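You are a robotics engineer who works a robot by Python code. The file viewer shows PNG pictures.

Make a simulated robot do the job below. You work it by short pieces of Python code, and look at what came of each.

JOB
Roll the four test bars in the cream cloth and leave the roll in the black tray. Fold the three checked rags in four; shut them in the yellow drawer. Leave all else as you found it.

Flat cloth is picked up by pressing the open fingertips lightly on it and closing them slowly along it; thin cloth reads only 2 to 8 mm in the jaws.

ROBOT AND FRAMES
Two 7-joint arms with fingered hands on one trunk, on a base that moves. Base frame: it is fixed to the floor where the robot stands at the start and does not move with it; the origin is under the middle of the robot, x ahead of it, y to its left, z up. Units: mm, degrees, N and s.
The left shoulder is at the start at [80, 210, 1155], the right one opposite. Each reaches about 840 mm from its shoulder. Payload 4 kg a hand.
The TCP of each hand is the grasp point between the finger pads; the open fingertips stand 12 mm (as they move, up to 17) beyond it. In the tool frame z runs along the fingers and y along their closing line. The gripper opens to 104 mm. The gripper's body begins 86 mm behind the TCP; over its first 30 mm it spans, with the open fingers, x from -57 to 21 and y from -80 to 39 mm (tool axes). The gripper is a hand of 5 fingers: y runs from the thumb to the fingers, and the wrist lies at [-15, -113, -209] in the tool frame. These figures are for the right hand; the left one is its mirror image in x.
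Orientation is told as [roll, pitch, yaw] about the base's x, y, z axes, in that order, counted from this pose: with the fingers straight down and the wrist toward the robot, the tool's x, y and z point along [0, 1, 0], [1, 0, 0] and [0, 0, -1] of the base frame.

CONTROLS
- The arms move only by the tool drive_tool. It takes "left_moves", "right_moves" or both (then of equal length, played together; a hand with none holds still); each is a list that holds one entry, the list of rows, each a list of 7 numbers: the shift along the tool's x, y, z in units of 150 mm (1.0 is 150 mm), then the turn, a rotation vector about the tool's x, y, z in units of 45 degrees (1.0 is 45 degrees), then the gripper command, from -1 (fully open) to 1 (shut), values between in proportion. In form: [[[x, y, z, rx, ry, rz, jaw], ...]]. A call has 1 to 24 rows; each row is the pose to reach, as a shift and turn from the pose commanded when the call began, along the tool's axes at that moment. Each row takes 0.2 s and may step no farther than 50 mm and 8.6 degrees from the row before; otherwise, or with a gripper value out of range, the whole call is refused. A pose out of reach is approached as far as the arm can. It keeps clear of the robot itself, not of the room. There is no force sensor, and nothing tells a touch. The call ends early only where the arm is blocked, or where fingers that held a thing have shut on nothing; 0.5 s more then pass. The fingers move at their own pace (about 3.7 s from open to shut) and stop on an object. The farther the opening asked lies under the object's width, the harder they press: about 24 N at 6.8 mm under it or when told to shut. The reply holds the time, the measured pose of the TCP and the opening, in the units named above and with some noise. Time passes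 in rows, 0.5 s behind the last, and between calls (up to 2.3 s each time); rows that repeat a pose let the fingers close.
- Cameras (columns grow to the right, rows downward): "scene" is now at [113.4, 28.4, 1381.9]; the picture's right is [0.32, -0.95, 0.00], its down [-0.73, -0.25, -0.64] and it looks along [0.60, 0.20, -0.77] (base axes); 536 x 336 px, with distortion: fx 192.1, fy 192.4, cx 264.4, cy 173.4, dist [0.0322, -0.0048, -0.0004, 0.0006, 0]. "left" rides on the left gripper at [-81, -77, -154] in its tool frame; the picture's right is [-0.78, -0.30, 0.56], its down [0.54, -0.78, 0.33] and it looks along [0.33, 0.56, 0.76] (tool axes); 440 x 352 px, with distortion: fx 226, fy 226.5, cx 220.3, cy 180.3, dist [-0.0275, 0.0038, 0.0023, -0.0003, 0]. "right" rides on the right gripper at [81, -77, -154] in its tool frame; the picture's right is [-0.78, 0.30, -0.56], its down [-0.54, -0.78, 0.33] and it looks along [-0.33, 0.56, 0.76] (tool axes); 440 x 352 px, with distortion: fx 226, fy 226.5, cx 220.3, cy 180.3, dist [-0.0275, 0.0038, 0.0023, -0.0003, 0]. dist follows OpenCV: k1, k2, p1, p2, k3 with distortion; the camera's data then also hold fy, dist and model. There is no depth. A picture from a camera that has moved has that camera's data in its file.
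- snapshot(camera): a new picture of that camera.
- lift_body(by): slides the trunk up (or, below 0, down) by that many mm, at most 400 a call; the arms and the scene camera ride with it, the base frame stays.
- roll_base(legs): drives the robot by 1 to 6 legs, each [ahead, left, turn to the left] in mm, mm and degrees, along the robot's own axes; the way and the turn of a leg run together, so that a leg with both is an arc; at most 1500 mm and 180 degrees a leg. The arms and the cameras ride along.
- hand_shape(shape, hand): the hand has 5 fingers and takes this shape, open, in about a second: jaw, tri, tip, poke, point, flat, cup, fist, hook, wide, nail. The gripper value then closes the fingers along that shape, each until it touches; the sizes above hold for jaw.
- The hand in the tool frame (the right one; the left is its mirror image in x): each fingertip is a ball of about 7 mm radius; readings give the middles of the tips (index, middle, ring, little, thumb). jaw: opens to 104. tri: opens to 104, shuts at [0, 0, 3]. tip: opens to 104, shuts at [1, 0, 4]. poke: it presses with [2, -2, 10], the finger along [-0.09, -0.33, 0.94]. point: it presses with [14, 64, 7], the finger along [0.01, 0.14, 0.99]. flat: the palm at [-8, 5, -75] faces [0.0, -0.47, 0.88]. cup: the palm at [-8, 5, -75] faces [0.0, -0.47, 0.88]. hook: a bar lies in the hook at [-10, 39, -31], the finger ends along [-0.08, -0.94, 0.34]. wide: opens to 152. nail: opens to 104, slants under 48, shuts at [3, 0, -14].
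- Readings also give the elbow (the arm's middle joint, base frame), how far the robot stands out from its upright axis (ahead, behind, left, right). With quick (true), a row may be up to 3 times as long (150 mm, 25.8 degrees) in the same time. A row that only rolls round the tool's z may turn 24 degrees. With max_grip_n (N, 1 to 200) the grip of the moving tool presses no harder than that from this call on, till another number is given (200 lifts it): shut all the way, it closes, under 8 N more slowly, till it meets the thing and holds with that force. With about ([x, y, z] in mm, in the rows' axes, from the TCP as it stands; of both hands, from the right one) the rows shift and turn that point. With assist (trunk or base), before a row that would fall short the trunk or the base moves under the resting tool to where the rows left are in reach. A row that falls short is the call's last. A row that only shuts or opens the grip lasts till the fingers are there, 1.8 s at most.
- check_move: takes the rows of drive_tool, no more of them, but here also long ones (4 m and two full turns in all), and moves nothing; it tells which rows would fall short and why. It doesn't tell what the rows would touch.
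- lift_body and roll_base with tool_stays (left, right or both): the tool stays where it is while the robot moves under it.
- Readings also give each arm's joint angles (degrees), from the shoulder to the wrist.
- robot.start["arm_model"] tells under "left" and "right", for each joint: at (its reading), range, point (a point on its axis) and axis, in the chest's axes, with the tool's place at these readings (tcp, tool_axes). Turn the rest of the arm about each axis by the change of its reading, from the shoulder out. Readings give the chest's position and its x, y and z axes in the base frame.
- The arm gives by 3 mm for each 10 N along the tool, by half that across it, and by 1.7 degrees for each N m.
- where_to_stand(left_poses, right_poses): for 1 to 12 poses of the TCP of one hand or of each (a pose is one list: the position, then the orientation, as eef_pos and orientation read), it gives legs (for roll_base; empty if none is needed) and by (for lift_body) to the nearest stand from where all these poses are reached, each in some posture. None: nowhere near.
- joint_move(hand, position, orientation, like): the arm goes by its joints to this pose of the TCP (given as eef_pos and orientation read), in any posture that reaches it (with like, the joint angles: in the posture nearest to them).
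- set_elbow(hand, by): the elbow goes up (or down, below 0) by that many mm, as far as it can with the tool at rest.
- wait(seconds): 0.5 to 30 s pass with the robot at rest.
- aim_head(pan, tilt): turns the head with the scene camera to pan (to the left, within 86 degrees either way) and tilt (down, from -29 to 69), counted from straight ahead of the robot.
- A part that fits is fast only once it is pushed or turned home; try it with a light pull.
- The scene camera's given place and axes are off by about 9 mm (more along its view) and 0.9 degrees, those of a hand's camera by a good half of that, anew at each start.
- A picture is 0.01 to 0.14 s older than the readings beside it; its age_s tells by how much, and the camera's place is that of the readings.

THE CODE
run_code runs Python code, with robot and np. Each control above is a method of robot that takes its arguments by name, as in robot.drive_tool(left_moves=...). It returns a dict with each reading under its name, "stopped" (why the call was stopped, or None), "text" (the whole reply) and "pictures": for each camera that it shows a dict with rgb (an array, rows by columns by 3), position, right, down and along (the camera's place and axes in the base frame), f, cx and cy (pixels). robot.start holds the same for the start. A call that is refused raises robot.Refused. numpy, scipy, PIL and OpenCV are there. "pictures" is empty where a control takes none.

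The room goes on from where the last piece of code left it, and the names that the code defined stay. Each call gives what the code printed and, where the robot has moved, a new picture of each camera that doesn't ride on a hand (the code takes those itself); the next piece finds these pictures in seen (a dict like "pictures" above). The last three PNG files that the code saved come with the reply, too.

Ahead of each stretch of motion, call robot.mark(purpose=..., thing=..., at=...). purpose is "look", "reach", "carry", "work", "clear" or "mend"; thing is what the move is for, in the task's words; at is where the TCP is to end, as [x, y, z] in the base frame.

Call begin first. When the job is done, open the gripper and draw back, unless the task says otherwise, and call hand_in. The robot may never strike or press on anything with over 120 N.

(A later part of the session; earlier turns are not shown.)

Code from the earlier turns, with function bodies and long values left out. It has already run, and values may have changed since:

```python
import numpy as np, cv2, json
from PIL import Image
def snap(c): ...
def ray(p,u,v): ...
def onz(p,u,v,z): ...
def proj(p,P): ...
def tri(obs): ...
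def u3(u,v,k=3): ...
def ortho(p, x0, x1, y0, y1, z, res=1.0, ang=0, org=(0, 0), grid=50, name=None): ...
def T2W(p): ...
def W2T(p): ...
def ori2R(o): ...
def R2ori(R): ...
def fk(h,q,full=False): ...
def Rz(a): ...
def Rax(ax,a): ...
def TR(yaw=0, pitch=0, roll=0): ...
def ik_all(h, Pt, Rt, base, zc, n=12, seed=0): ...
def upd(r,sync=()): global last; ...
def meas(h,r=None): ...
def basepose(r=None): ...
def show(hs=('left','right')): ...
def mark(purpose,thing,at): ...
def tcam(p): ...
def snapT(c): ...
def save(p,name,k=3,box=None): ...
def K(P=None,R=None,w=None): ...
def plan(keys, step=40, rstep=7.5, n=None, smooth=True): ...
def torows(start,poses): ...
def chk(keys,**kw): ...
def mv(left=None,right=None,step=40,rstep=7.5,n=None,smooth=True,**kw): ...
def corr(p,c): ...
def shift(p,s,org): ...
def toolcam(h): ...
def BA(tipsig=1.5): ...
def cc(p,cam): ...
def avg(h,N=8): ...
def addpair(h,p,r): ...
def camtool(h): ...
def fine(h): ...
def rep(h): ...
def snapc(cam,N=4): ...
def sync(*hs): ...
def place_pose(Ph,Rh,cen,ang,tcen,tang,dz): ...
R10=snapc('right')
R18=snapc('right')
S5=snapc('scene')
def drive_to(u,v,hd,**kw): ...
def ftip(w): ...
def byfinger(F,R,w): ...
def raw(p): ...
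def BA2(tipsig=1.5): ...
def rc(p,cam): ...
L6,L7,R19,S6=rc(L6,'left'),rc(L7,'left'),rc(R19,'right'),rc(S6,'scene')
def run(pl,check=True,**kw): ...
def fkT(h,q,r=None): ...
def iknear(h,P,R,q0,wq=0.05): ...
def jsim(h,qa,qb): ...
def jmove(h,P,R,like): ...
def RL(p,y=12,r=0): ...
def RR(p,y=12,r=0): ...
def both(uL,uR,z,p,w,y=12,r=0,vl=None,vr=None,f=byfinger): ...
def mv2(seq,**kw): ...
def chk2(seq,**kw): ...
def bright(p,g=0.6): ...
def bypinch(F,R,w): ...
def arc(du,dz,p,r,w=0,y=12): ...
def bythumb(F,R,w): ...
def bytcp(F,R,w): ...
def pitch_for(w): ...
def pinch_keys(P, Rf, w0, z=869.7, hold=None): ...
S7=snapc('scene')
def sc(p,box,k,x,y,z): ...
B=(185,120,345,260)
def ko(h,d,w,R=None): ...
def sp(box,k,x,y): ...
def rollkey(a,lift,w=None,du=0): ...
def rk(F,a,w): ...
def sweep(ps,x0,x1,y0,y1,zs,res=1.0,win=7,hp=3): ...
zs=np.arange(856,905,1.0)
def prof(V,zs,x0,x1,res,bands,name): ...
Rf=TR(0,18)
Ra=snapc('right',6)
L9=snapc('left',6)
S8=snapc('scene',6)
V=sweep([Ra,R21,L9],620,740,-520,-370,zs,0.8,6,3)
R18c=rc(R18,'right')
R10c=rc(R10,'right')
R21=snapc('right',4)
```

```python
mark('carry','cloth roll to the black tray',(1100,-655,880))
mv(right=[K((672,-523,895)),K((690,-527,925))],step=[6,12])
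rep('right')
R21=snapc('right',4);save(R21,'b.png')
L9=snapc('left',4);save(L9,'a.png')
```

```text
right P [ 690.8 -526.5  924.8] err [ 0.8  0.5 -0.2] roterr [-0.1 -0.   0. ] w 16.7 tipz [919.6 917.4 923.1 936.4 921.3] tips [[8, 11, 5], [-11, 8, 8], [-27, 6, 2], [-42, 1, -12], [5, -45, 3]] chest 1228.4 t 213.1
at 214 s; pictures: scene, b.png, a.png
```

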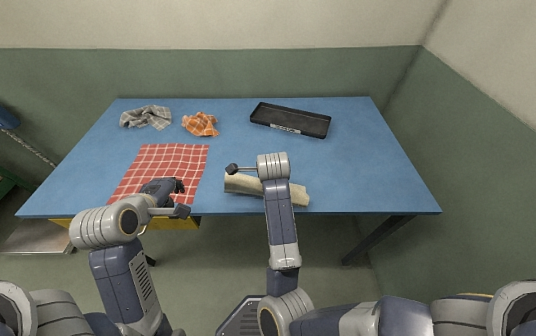

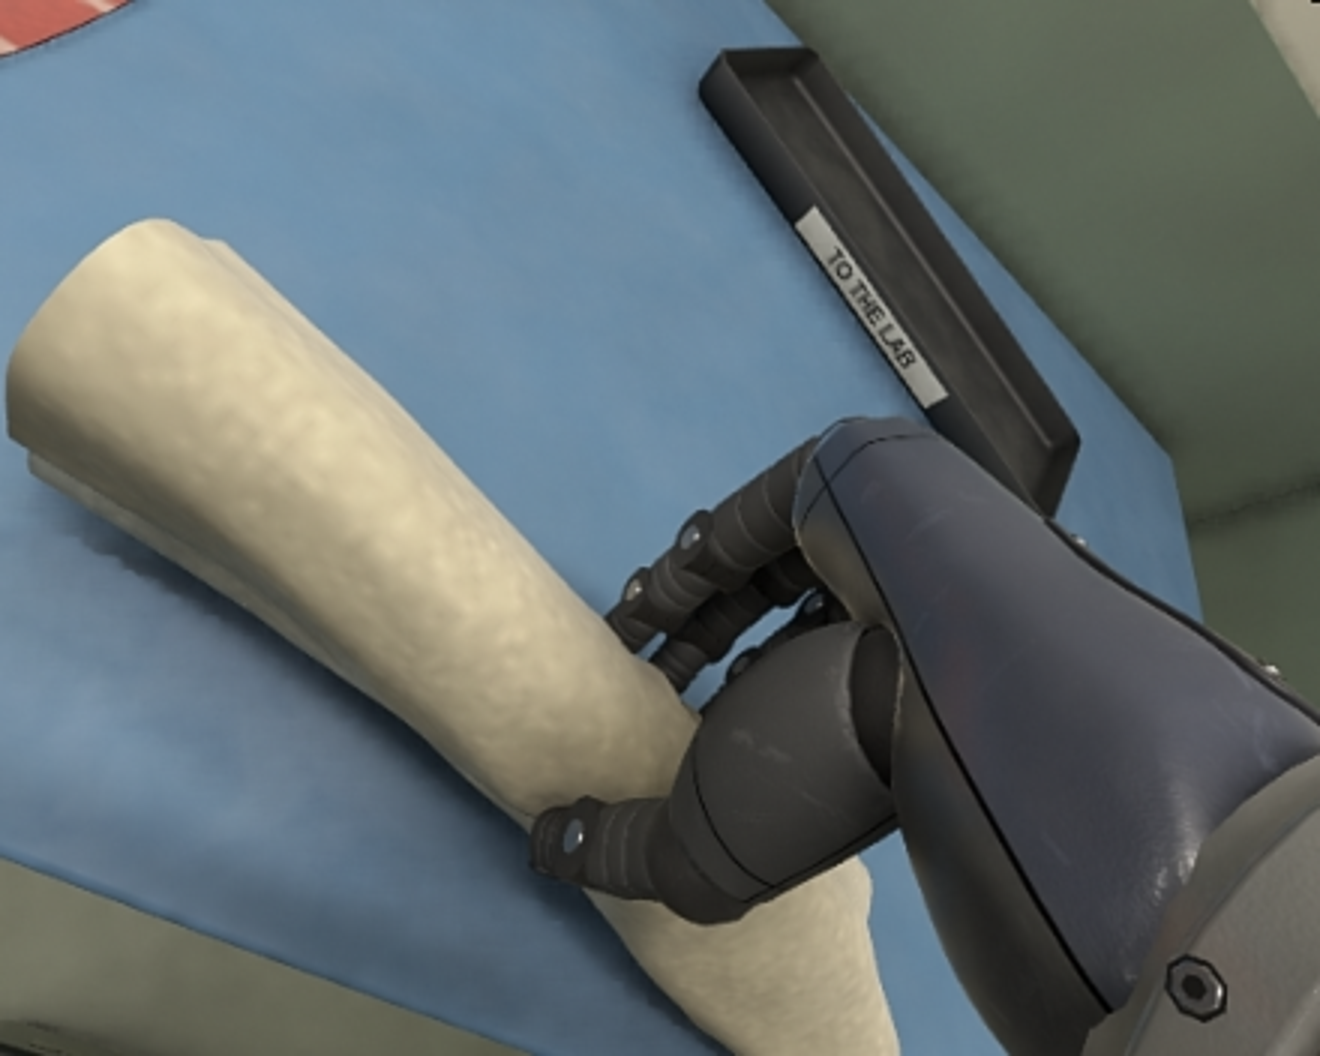

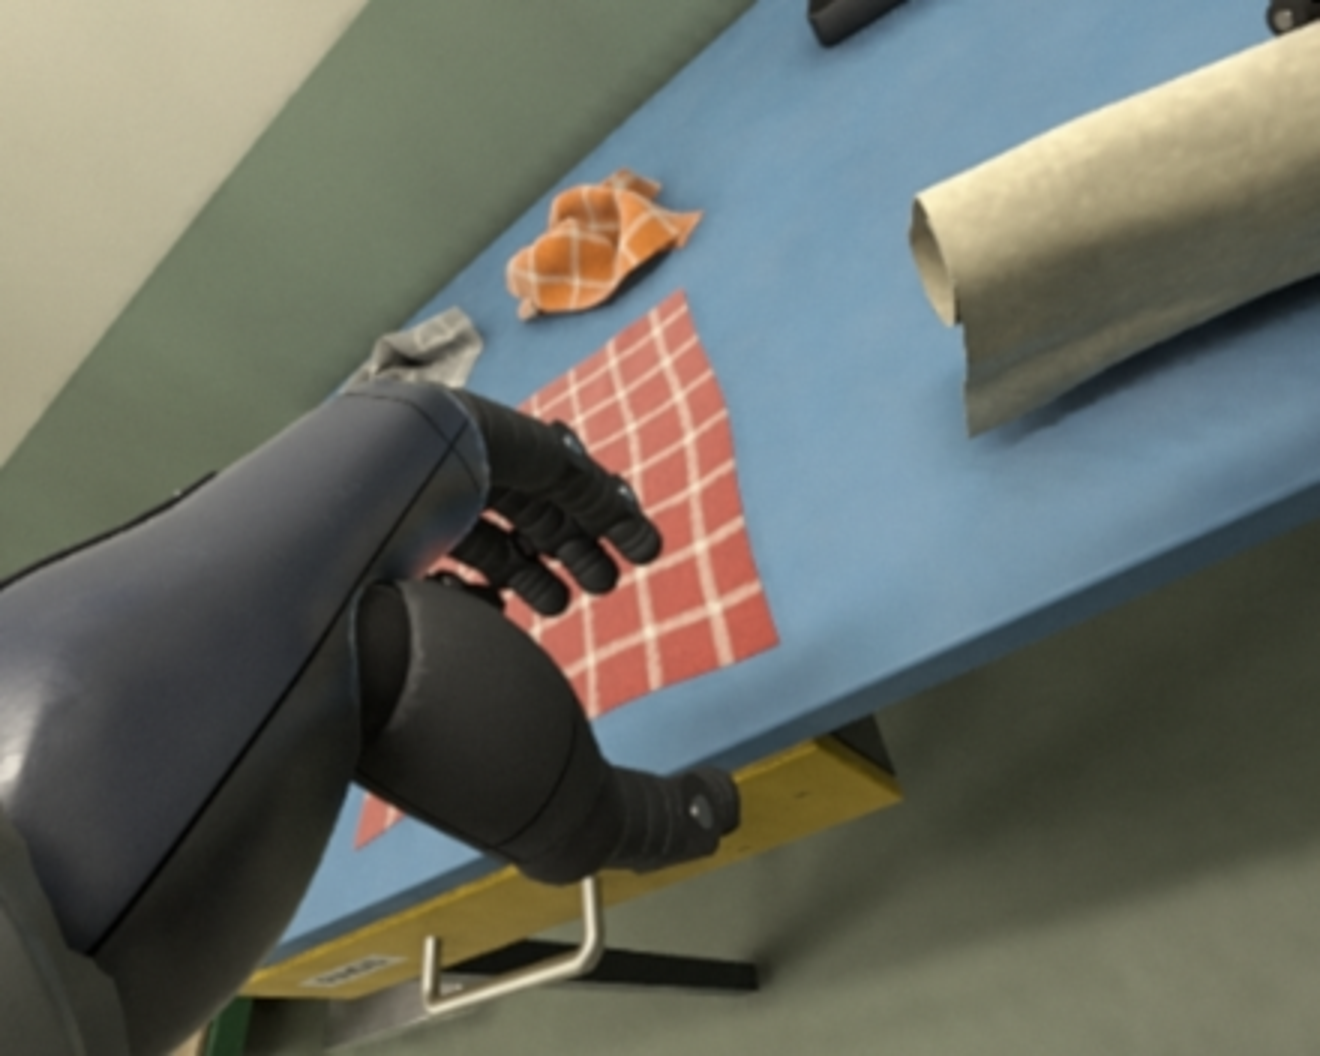

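```python
show()
rep('right')
ps=snapc('scene',4); pr=snapc('right',4); pl=snapc('left',4)
save(ps,'s.png',3); save(pr,'r.png',3); save(pl,'l.png',3)
```

```text
t 213.1 base [ 185.5 -511.3   -0.9] chest z 1228.4
left P [ 580.3 -269.7  974.6] ori [-0.2 -9.8  3.7] err [ 0.3  0.3 -0.4] w 59.4 q [-37.0, -0.4, 51.8, 137.4, 7.7, -90.6, -6.6] elb [ 246. -309.  929.]
right P [ 691.1 -526.7  924.7] ori [-0.1 -1.  -0.5] err [ 1.1  0.3 -0.3] w 16.7 q [-68.5, 37.5, 51.9, 95.5, -36.7, -78.8, 6.2] elb [ 311. -560.  983.]
right P [ 690.6 -526.5  924.6] err [ 0.6  0.5 -0.4] roterr [-0.1 -0.   0. ] w 16.7 tipz [919.4 917.3 922.9 936.3 921.1] tips [[8, 11, 5], [-11, 8, 8], [-27, 6, 2], [-42, 1, -12], [5, -45, 3]] chest 1228.4 t 213.1
at 214 s; pictures: s.png, r.png, l.png
```

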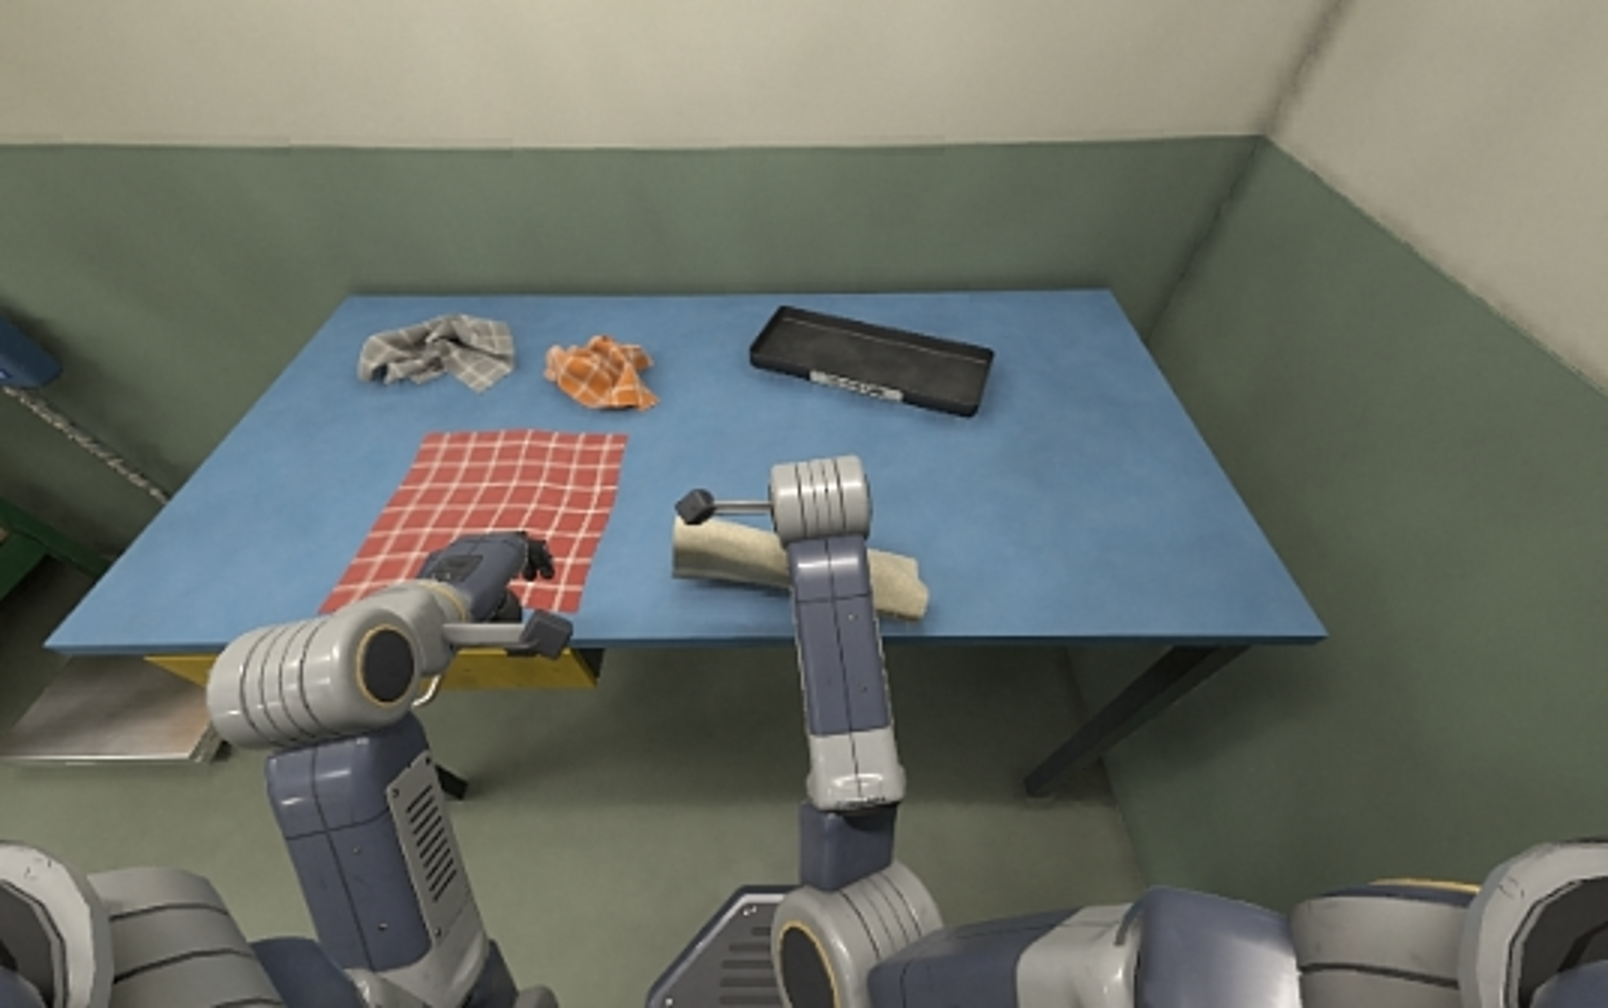

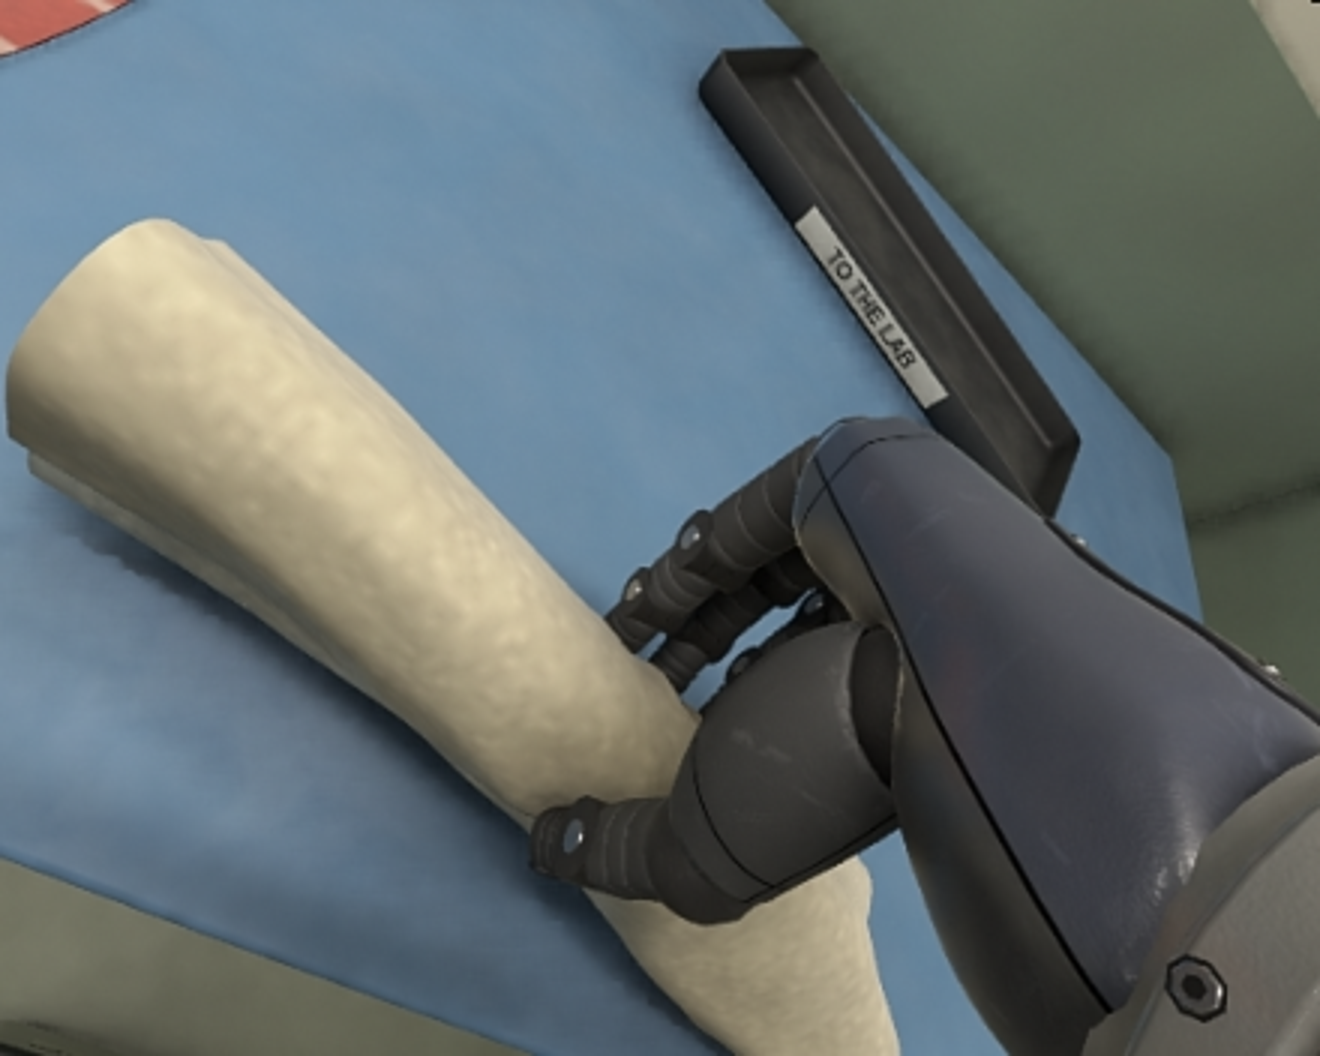

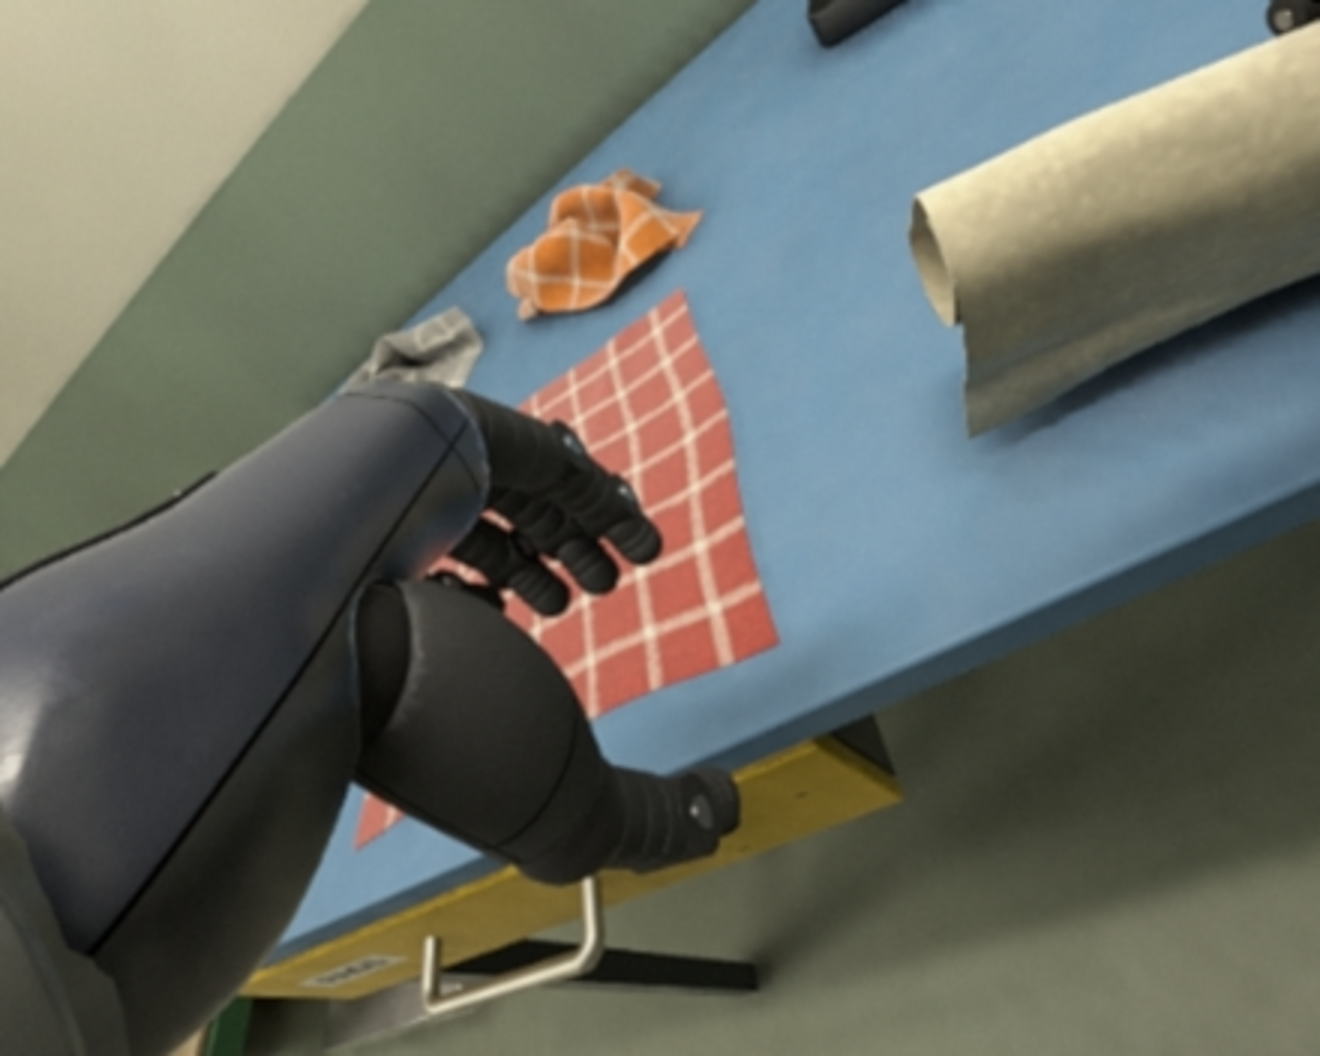

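```python
ps=snapc('scene',8); pr=snapc('right',6); pl=snapc('left',6)
bs=(210,155,330,220); save(ps,'s.png',10,bs)
bl=(290,0,440,160); save(pl,'l.png',7,bl)
```

```text
at 214 s; pictures: s.png, l.png
```

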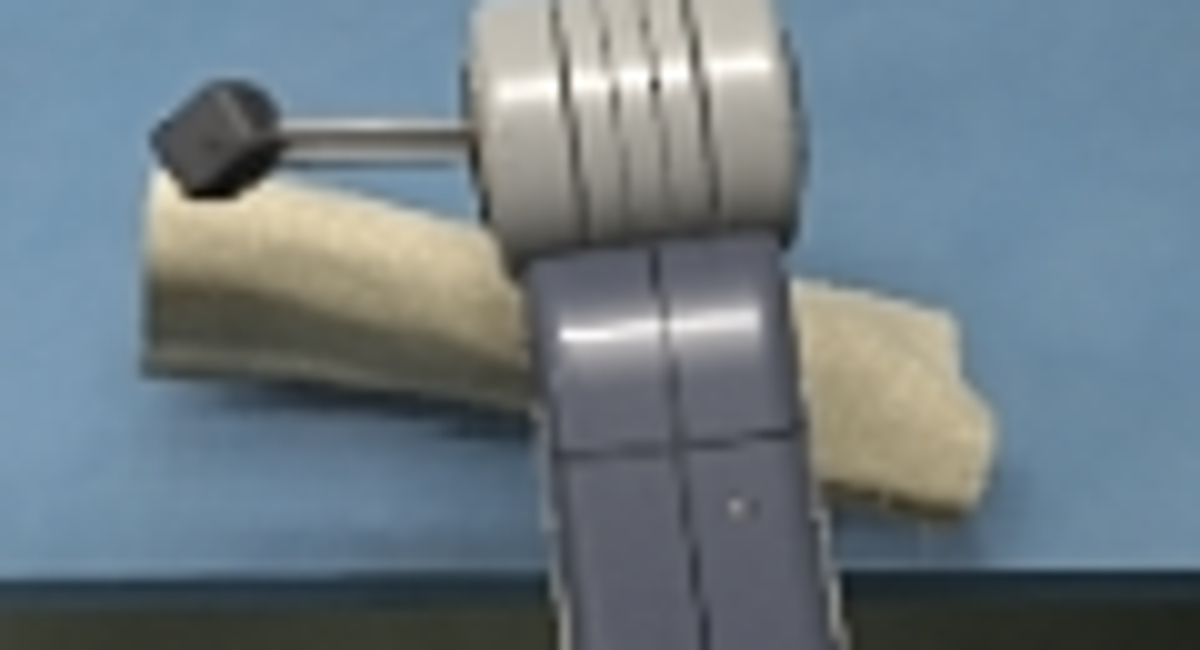

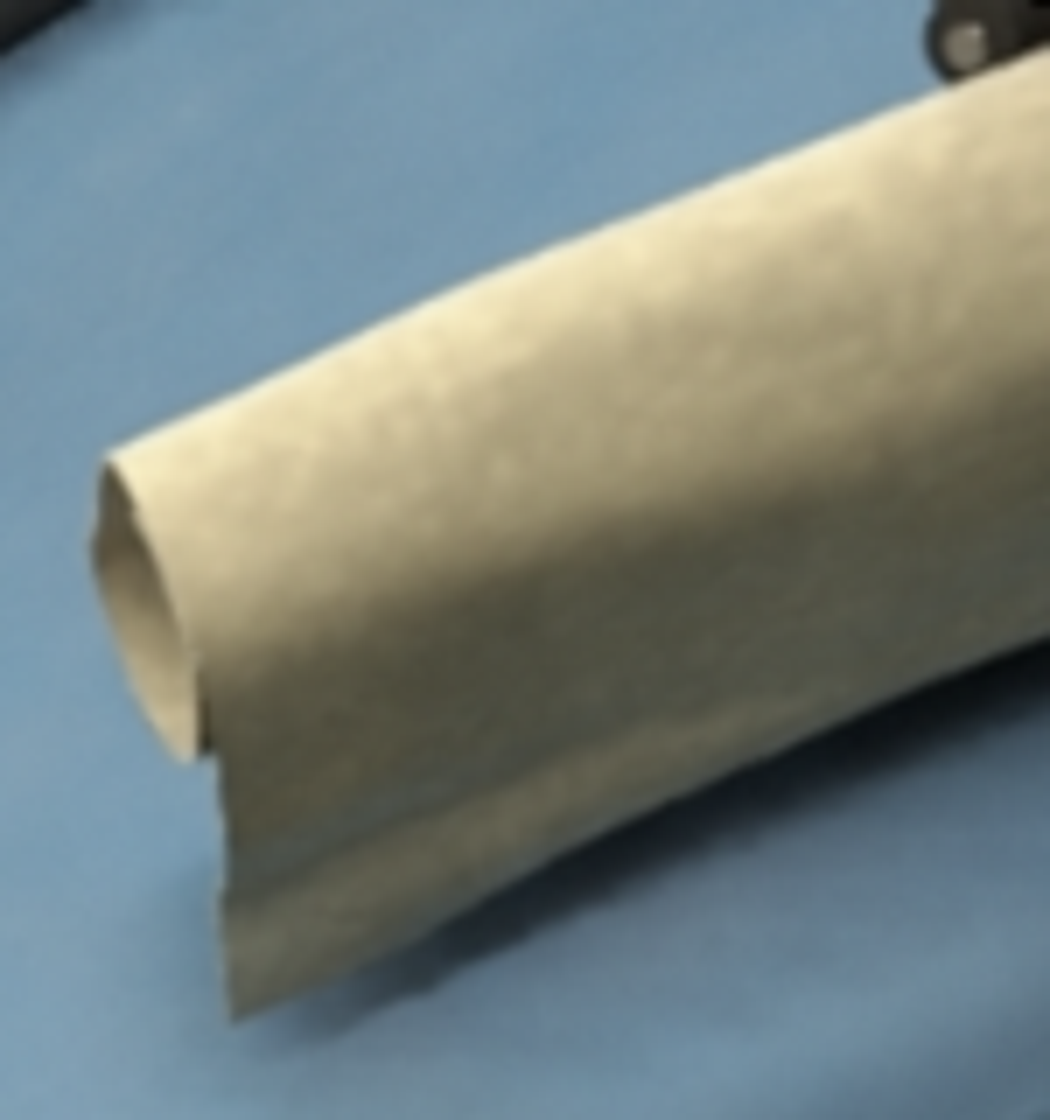

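```python
print('tail L',tri([(ps,*sp(bs,10,142,378)),(pl,*sp(bl,7,232,1022)),(pr,*u3(28,470))]))
print('tail L 2',tri([(ps,*sp(bs,10,142,378)),(pl,*sp(bl,7,232,1022))]))
print('top L',tri([(pl,*sp(bl,7,110,455)),(pr,*u3(155,220))]))
for z in (861,875,890,905):
    print(z,[sc(ps,bs,10,x,y,z)[:2] for x,y in[(955,318),(995,430),(975,510),(820,480),(795,280),(530,410),(490,230),(150,175)]])
ortho(ps,590,800,-760,-320,890,0.4,name='o.png')
save(pr,'r.png',3)
```

```text
tail L (array([ 678.2, -371.6,  870.1]), [0.9, 0.4, 0.8])
tail L 2 (array([ 676.4, -372. ,  872. ]), [0.4, 0.4])
top L (array([ 693.2, -393.1,  970.3]), [0.1, 0.1])
861 [array([ 703., -673.]), array([ 654., -680.]), array([ 622., -668.]), array([ 635., -615.]), array([ 722., -615.]), array([ 666., -513.]), array([ 748., -498.]), array([ 779., -362.])]
875 [array([ 693., -670.]), array([ 645., -677.]), array([ 614., -665.]), array([ 627., -613.]), array([ 712., -613.]), array([ 657., -513.]), array([ 738., -499.]), array([ 768., -365.])]
890 [array([ 683., -666.]), array([ 636., -672.]), array([ 606., -661.]), array([ 618., -611.]), array([ 701., -610.]), array([ 648., -513.]), array([ 726., -499.]), array([ 756., -369.])]
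905 [array([ 673., -662.]), array([ 627., -668.]), array([ 598., -657.]), array([ 610., -608.]), array([ 690., -608.]), array([ 639., -513.]), array([ 715., -500.]), array([ 744., -373.])]
at 214 s; pictures: o.png, r.png
```

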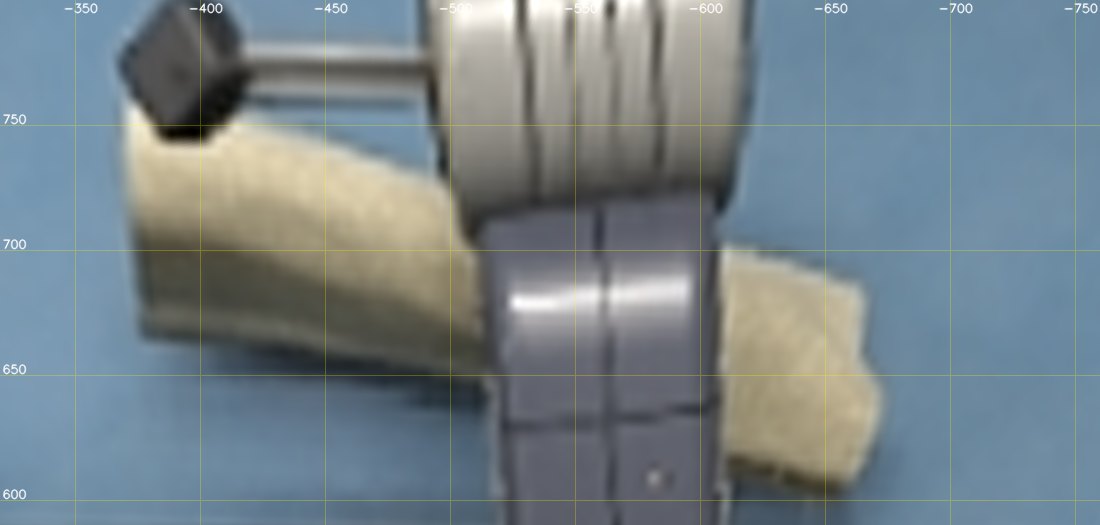

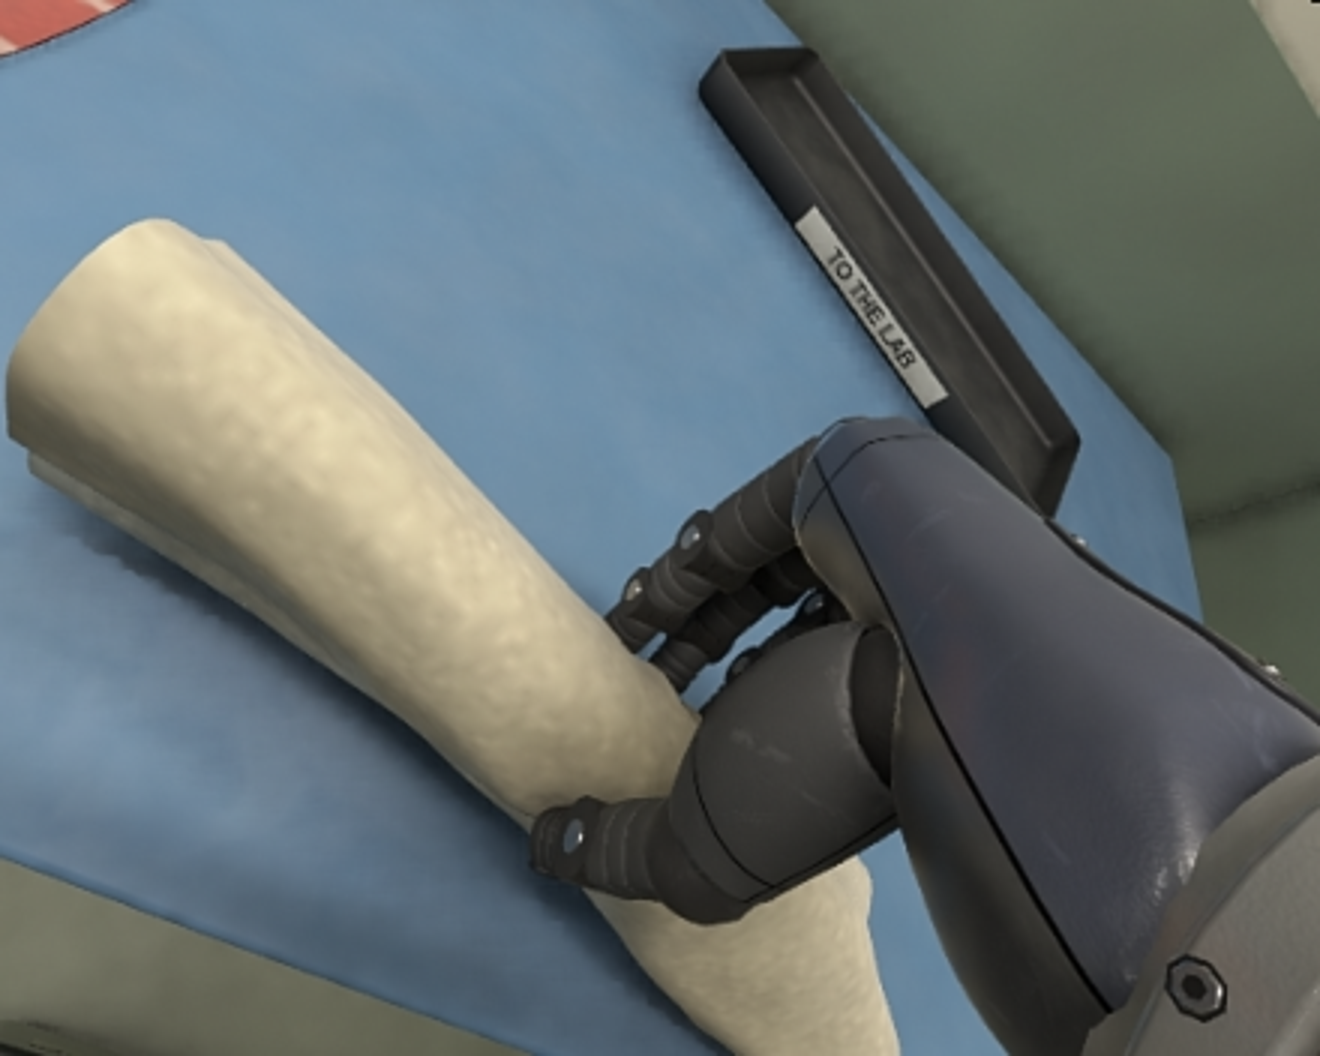

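```python
import os,glob,time
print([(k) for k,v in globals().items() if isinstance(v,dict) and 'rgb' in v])
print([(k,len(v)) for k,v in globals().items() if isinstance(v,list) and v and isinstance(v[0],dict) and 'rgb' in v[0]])
print([(os.path.basename(f),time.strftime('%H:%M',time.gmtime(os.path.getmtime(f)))) for f in sorted(glob.glob('*.png'),key=os.path.getmtime)], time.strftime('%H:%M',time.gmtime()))
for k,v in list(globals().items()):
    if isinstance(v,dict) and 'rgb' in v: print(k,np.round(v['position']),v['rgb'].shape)
```

```text
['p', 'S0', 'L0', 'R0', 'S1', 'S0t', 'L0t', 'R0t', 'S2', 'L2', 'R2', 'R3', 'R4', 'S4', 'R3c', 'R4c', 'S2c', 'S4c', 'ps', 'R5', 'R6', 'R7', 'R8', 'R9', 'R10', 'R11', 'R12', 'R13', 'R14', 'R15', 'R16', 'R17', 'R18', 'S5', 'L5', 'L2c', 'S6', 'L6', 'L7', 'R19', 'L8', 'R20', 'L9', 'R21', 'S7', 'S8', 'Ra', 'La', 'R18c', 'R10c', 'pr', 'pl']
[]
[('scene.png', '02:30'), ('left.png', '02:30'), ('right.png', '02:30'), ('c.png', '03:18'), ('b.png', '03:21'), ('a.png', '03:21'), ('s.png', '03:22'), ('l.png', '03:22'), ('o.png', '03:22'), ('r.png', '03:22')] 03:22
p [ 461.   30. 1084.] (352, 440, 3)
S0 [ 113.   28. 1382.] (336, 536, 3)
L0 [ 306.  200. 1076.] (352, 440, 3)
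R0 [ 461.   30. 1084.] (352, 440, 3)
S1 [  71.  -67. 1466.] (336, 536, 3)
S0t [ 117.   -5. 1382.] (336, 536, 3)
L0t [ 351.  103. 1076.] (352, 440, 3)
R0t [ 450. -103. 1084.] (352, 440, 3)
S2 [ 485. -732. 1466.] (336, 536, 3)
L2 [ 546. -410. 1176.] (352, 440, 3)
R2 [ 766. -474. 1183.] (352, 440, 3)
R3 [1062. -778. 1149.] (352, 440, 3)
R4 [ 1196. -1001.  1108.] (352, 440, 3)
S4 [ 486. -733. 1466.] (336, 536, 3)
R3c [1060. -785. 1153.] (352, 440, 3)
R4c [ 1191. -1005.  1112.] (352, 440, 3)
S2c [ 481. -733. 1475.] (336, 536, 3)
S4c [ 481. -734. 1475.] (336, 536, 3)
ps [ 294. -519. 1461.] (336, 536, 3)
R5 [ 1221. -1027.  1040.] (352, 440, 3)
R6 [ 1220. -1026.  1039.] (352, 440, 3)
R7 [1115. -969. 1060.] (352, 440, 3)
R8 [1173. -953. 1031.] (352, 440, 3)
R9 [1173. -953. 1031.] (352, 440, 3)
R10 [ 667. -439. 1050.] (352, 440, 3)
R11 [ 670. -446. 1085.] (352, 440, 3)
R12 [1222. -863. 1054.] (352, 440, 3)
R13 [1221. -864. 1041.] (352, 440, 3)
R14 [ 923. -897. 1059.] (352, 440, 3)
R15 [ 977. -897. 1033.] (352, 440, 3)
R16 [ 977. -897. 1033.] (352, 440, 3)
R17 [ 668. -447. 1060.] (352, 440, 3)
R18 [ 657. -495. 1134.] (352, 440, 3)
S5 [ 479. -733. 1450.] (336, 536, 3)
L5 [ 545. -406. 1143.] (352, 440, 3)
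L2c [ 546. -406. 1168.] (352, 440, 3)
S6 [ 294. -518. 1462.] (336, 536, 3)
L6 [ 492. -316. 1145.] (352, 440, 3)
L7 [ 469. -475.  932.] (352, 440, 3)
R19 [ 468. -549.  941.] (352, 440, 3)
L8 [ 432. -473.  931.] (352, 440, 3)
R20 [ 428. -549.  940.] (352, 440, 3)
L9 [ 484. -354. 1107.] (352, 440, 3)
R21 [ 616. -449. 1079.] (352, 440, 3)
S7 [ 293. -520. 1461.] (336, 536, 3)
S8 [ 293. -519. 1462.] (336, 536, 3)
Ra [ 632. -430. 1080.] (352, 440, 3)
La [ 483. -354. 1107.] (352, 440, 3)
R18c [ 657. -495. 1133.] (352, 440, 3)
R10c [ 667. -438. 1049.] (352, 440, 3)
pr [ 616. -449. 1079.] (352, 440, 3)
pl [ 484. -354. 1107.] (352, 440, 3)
at 214 s; pictures: none, as the robot has not moved
```

```python
a=ortho(S6,600,1000,-720,-330,868,0.6);b=ortho(R18c,600,1000,-720,-330,868,0.6)
Image.fromarray(np.hstack([a,b])).save('o.png')
a=ortho(S7,560,960,-720,-330,868,0.6);b=ortho(S8,560,960,-720,-330,880,0.6)
Image.fromarray(np.hstack([a,b])).save('a.png')
Image.fromarray(np.hstack([cv2.resize(x['rgb'],None,fx=1.5,fy=1.5) for x in (R21,Ra)])).save('b.png')
```

```text
at 214 s; pictures: o.png, a.png, b.png
```

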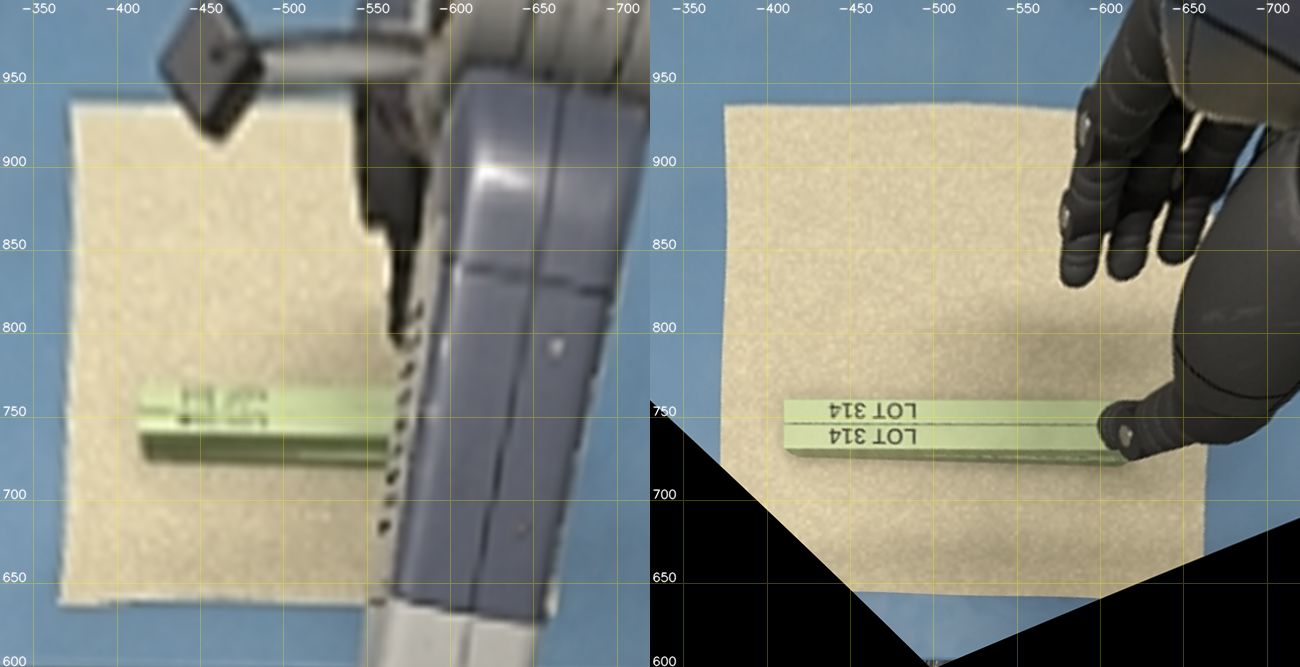

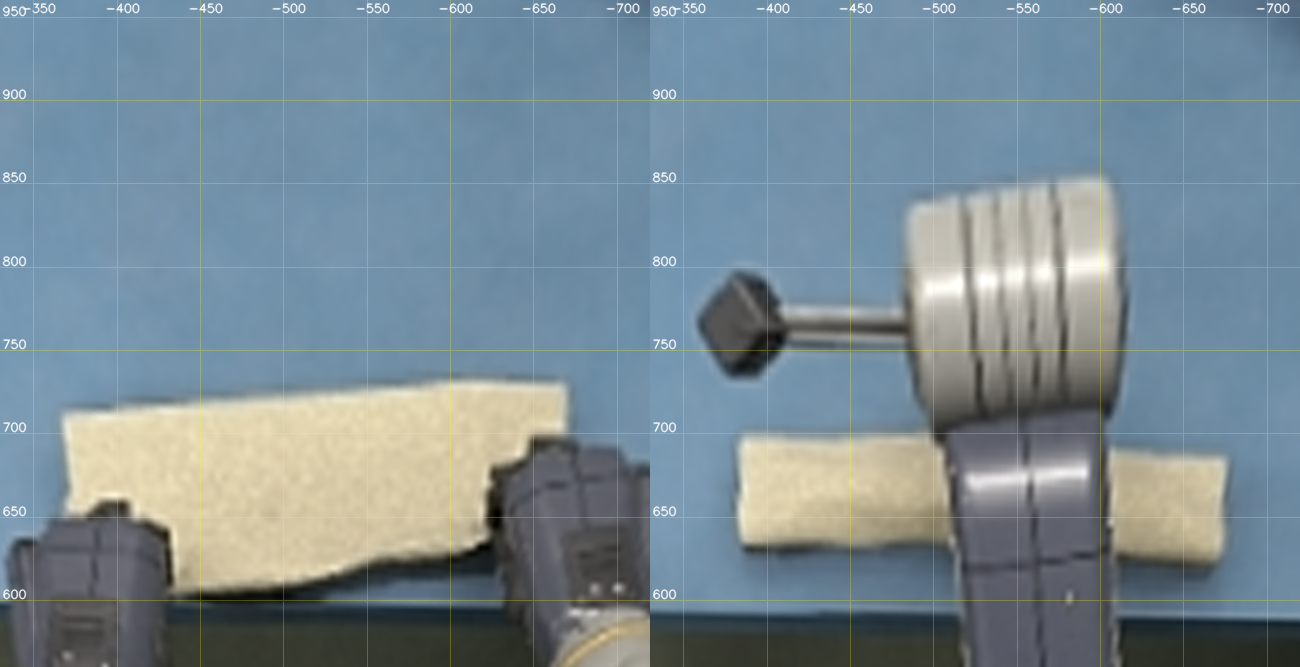

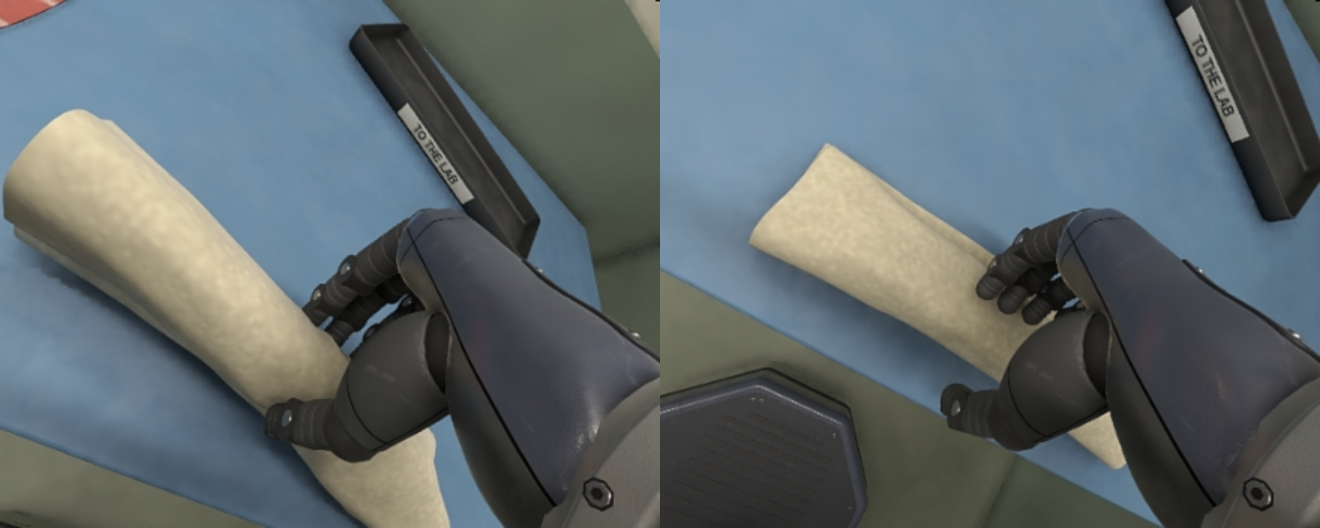

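```python
mark('carry','cloth roll to the black tray',(1096,-652,885))
mv(right=[K((715,-527,950),TR(-0.5,-1))],step=15)
rep('right')
ps2=snapc('scene',6); pr2=snapc('right',4); pl2=snapc('left',4)
save(ps2,'s.png',10,bs); save(pl2,'l.png',3); Image.fromarray(np.hstack([cv2.resize(x['rgb'],None,fx=1.8,fy=1.8) for x in (pr,pr2)])).save('r.png')
```

```text
right P [ 715.7 -526.1  949.8] err [ 0.7  0.9 -0.2] roterr [-0.2  0.1  0. ] w 16.3 tipz [944.5 942.4 950.9 961.5 946.5] tips [[8, 11, 5], [-12, 9, 8], [-27, 0, -1], [-42, 1, -12], [4, -44, 2]] chest 1229.6 t 215.2
at 216 s; pictures: scene, s.png, l.png, r.png
```

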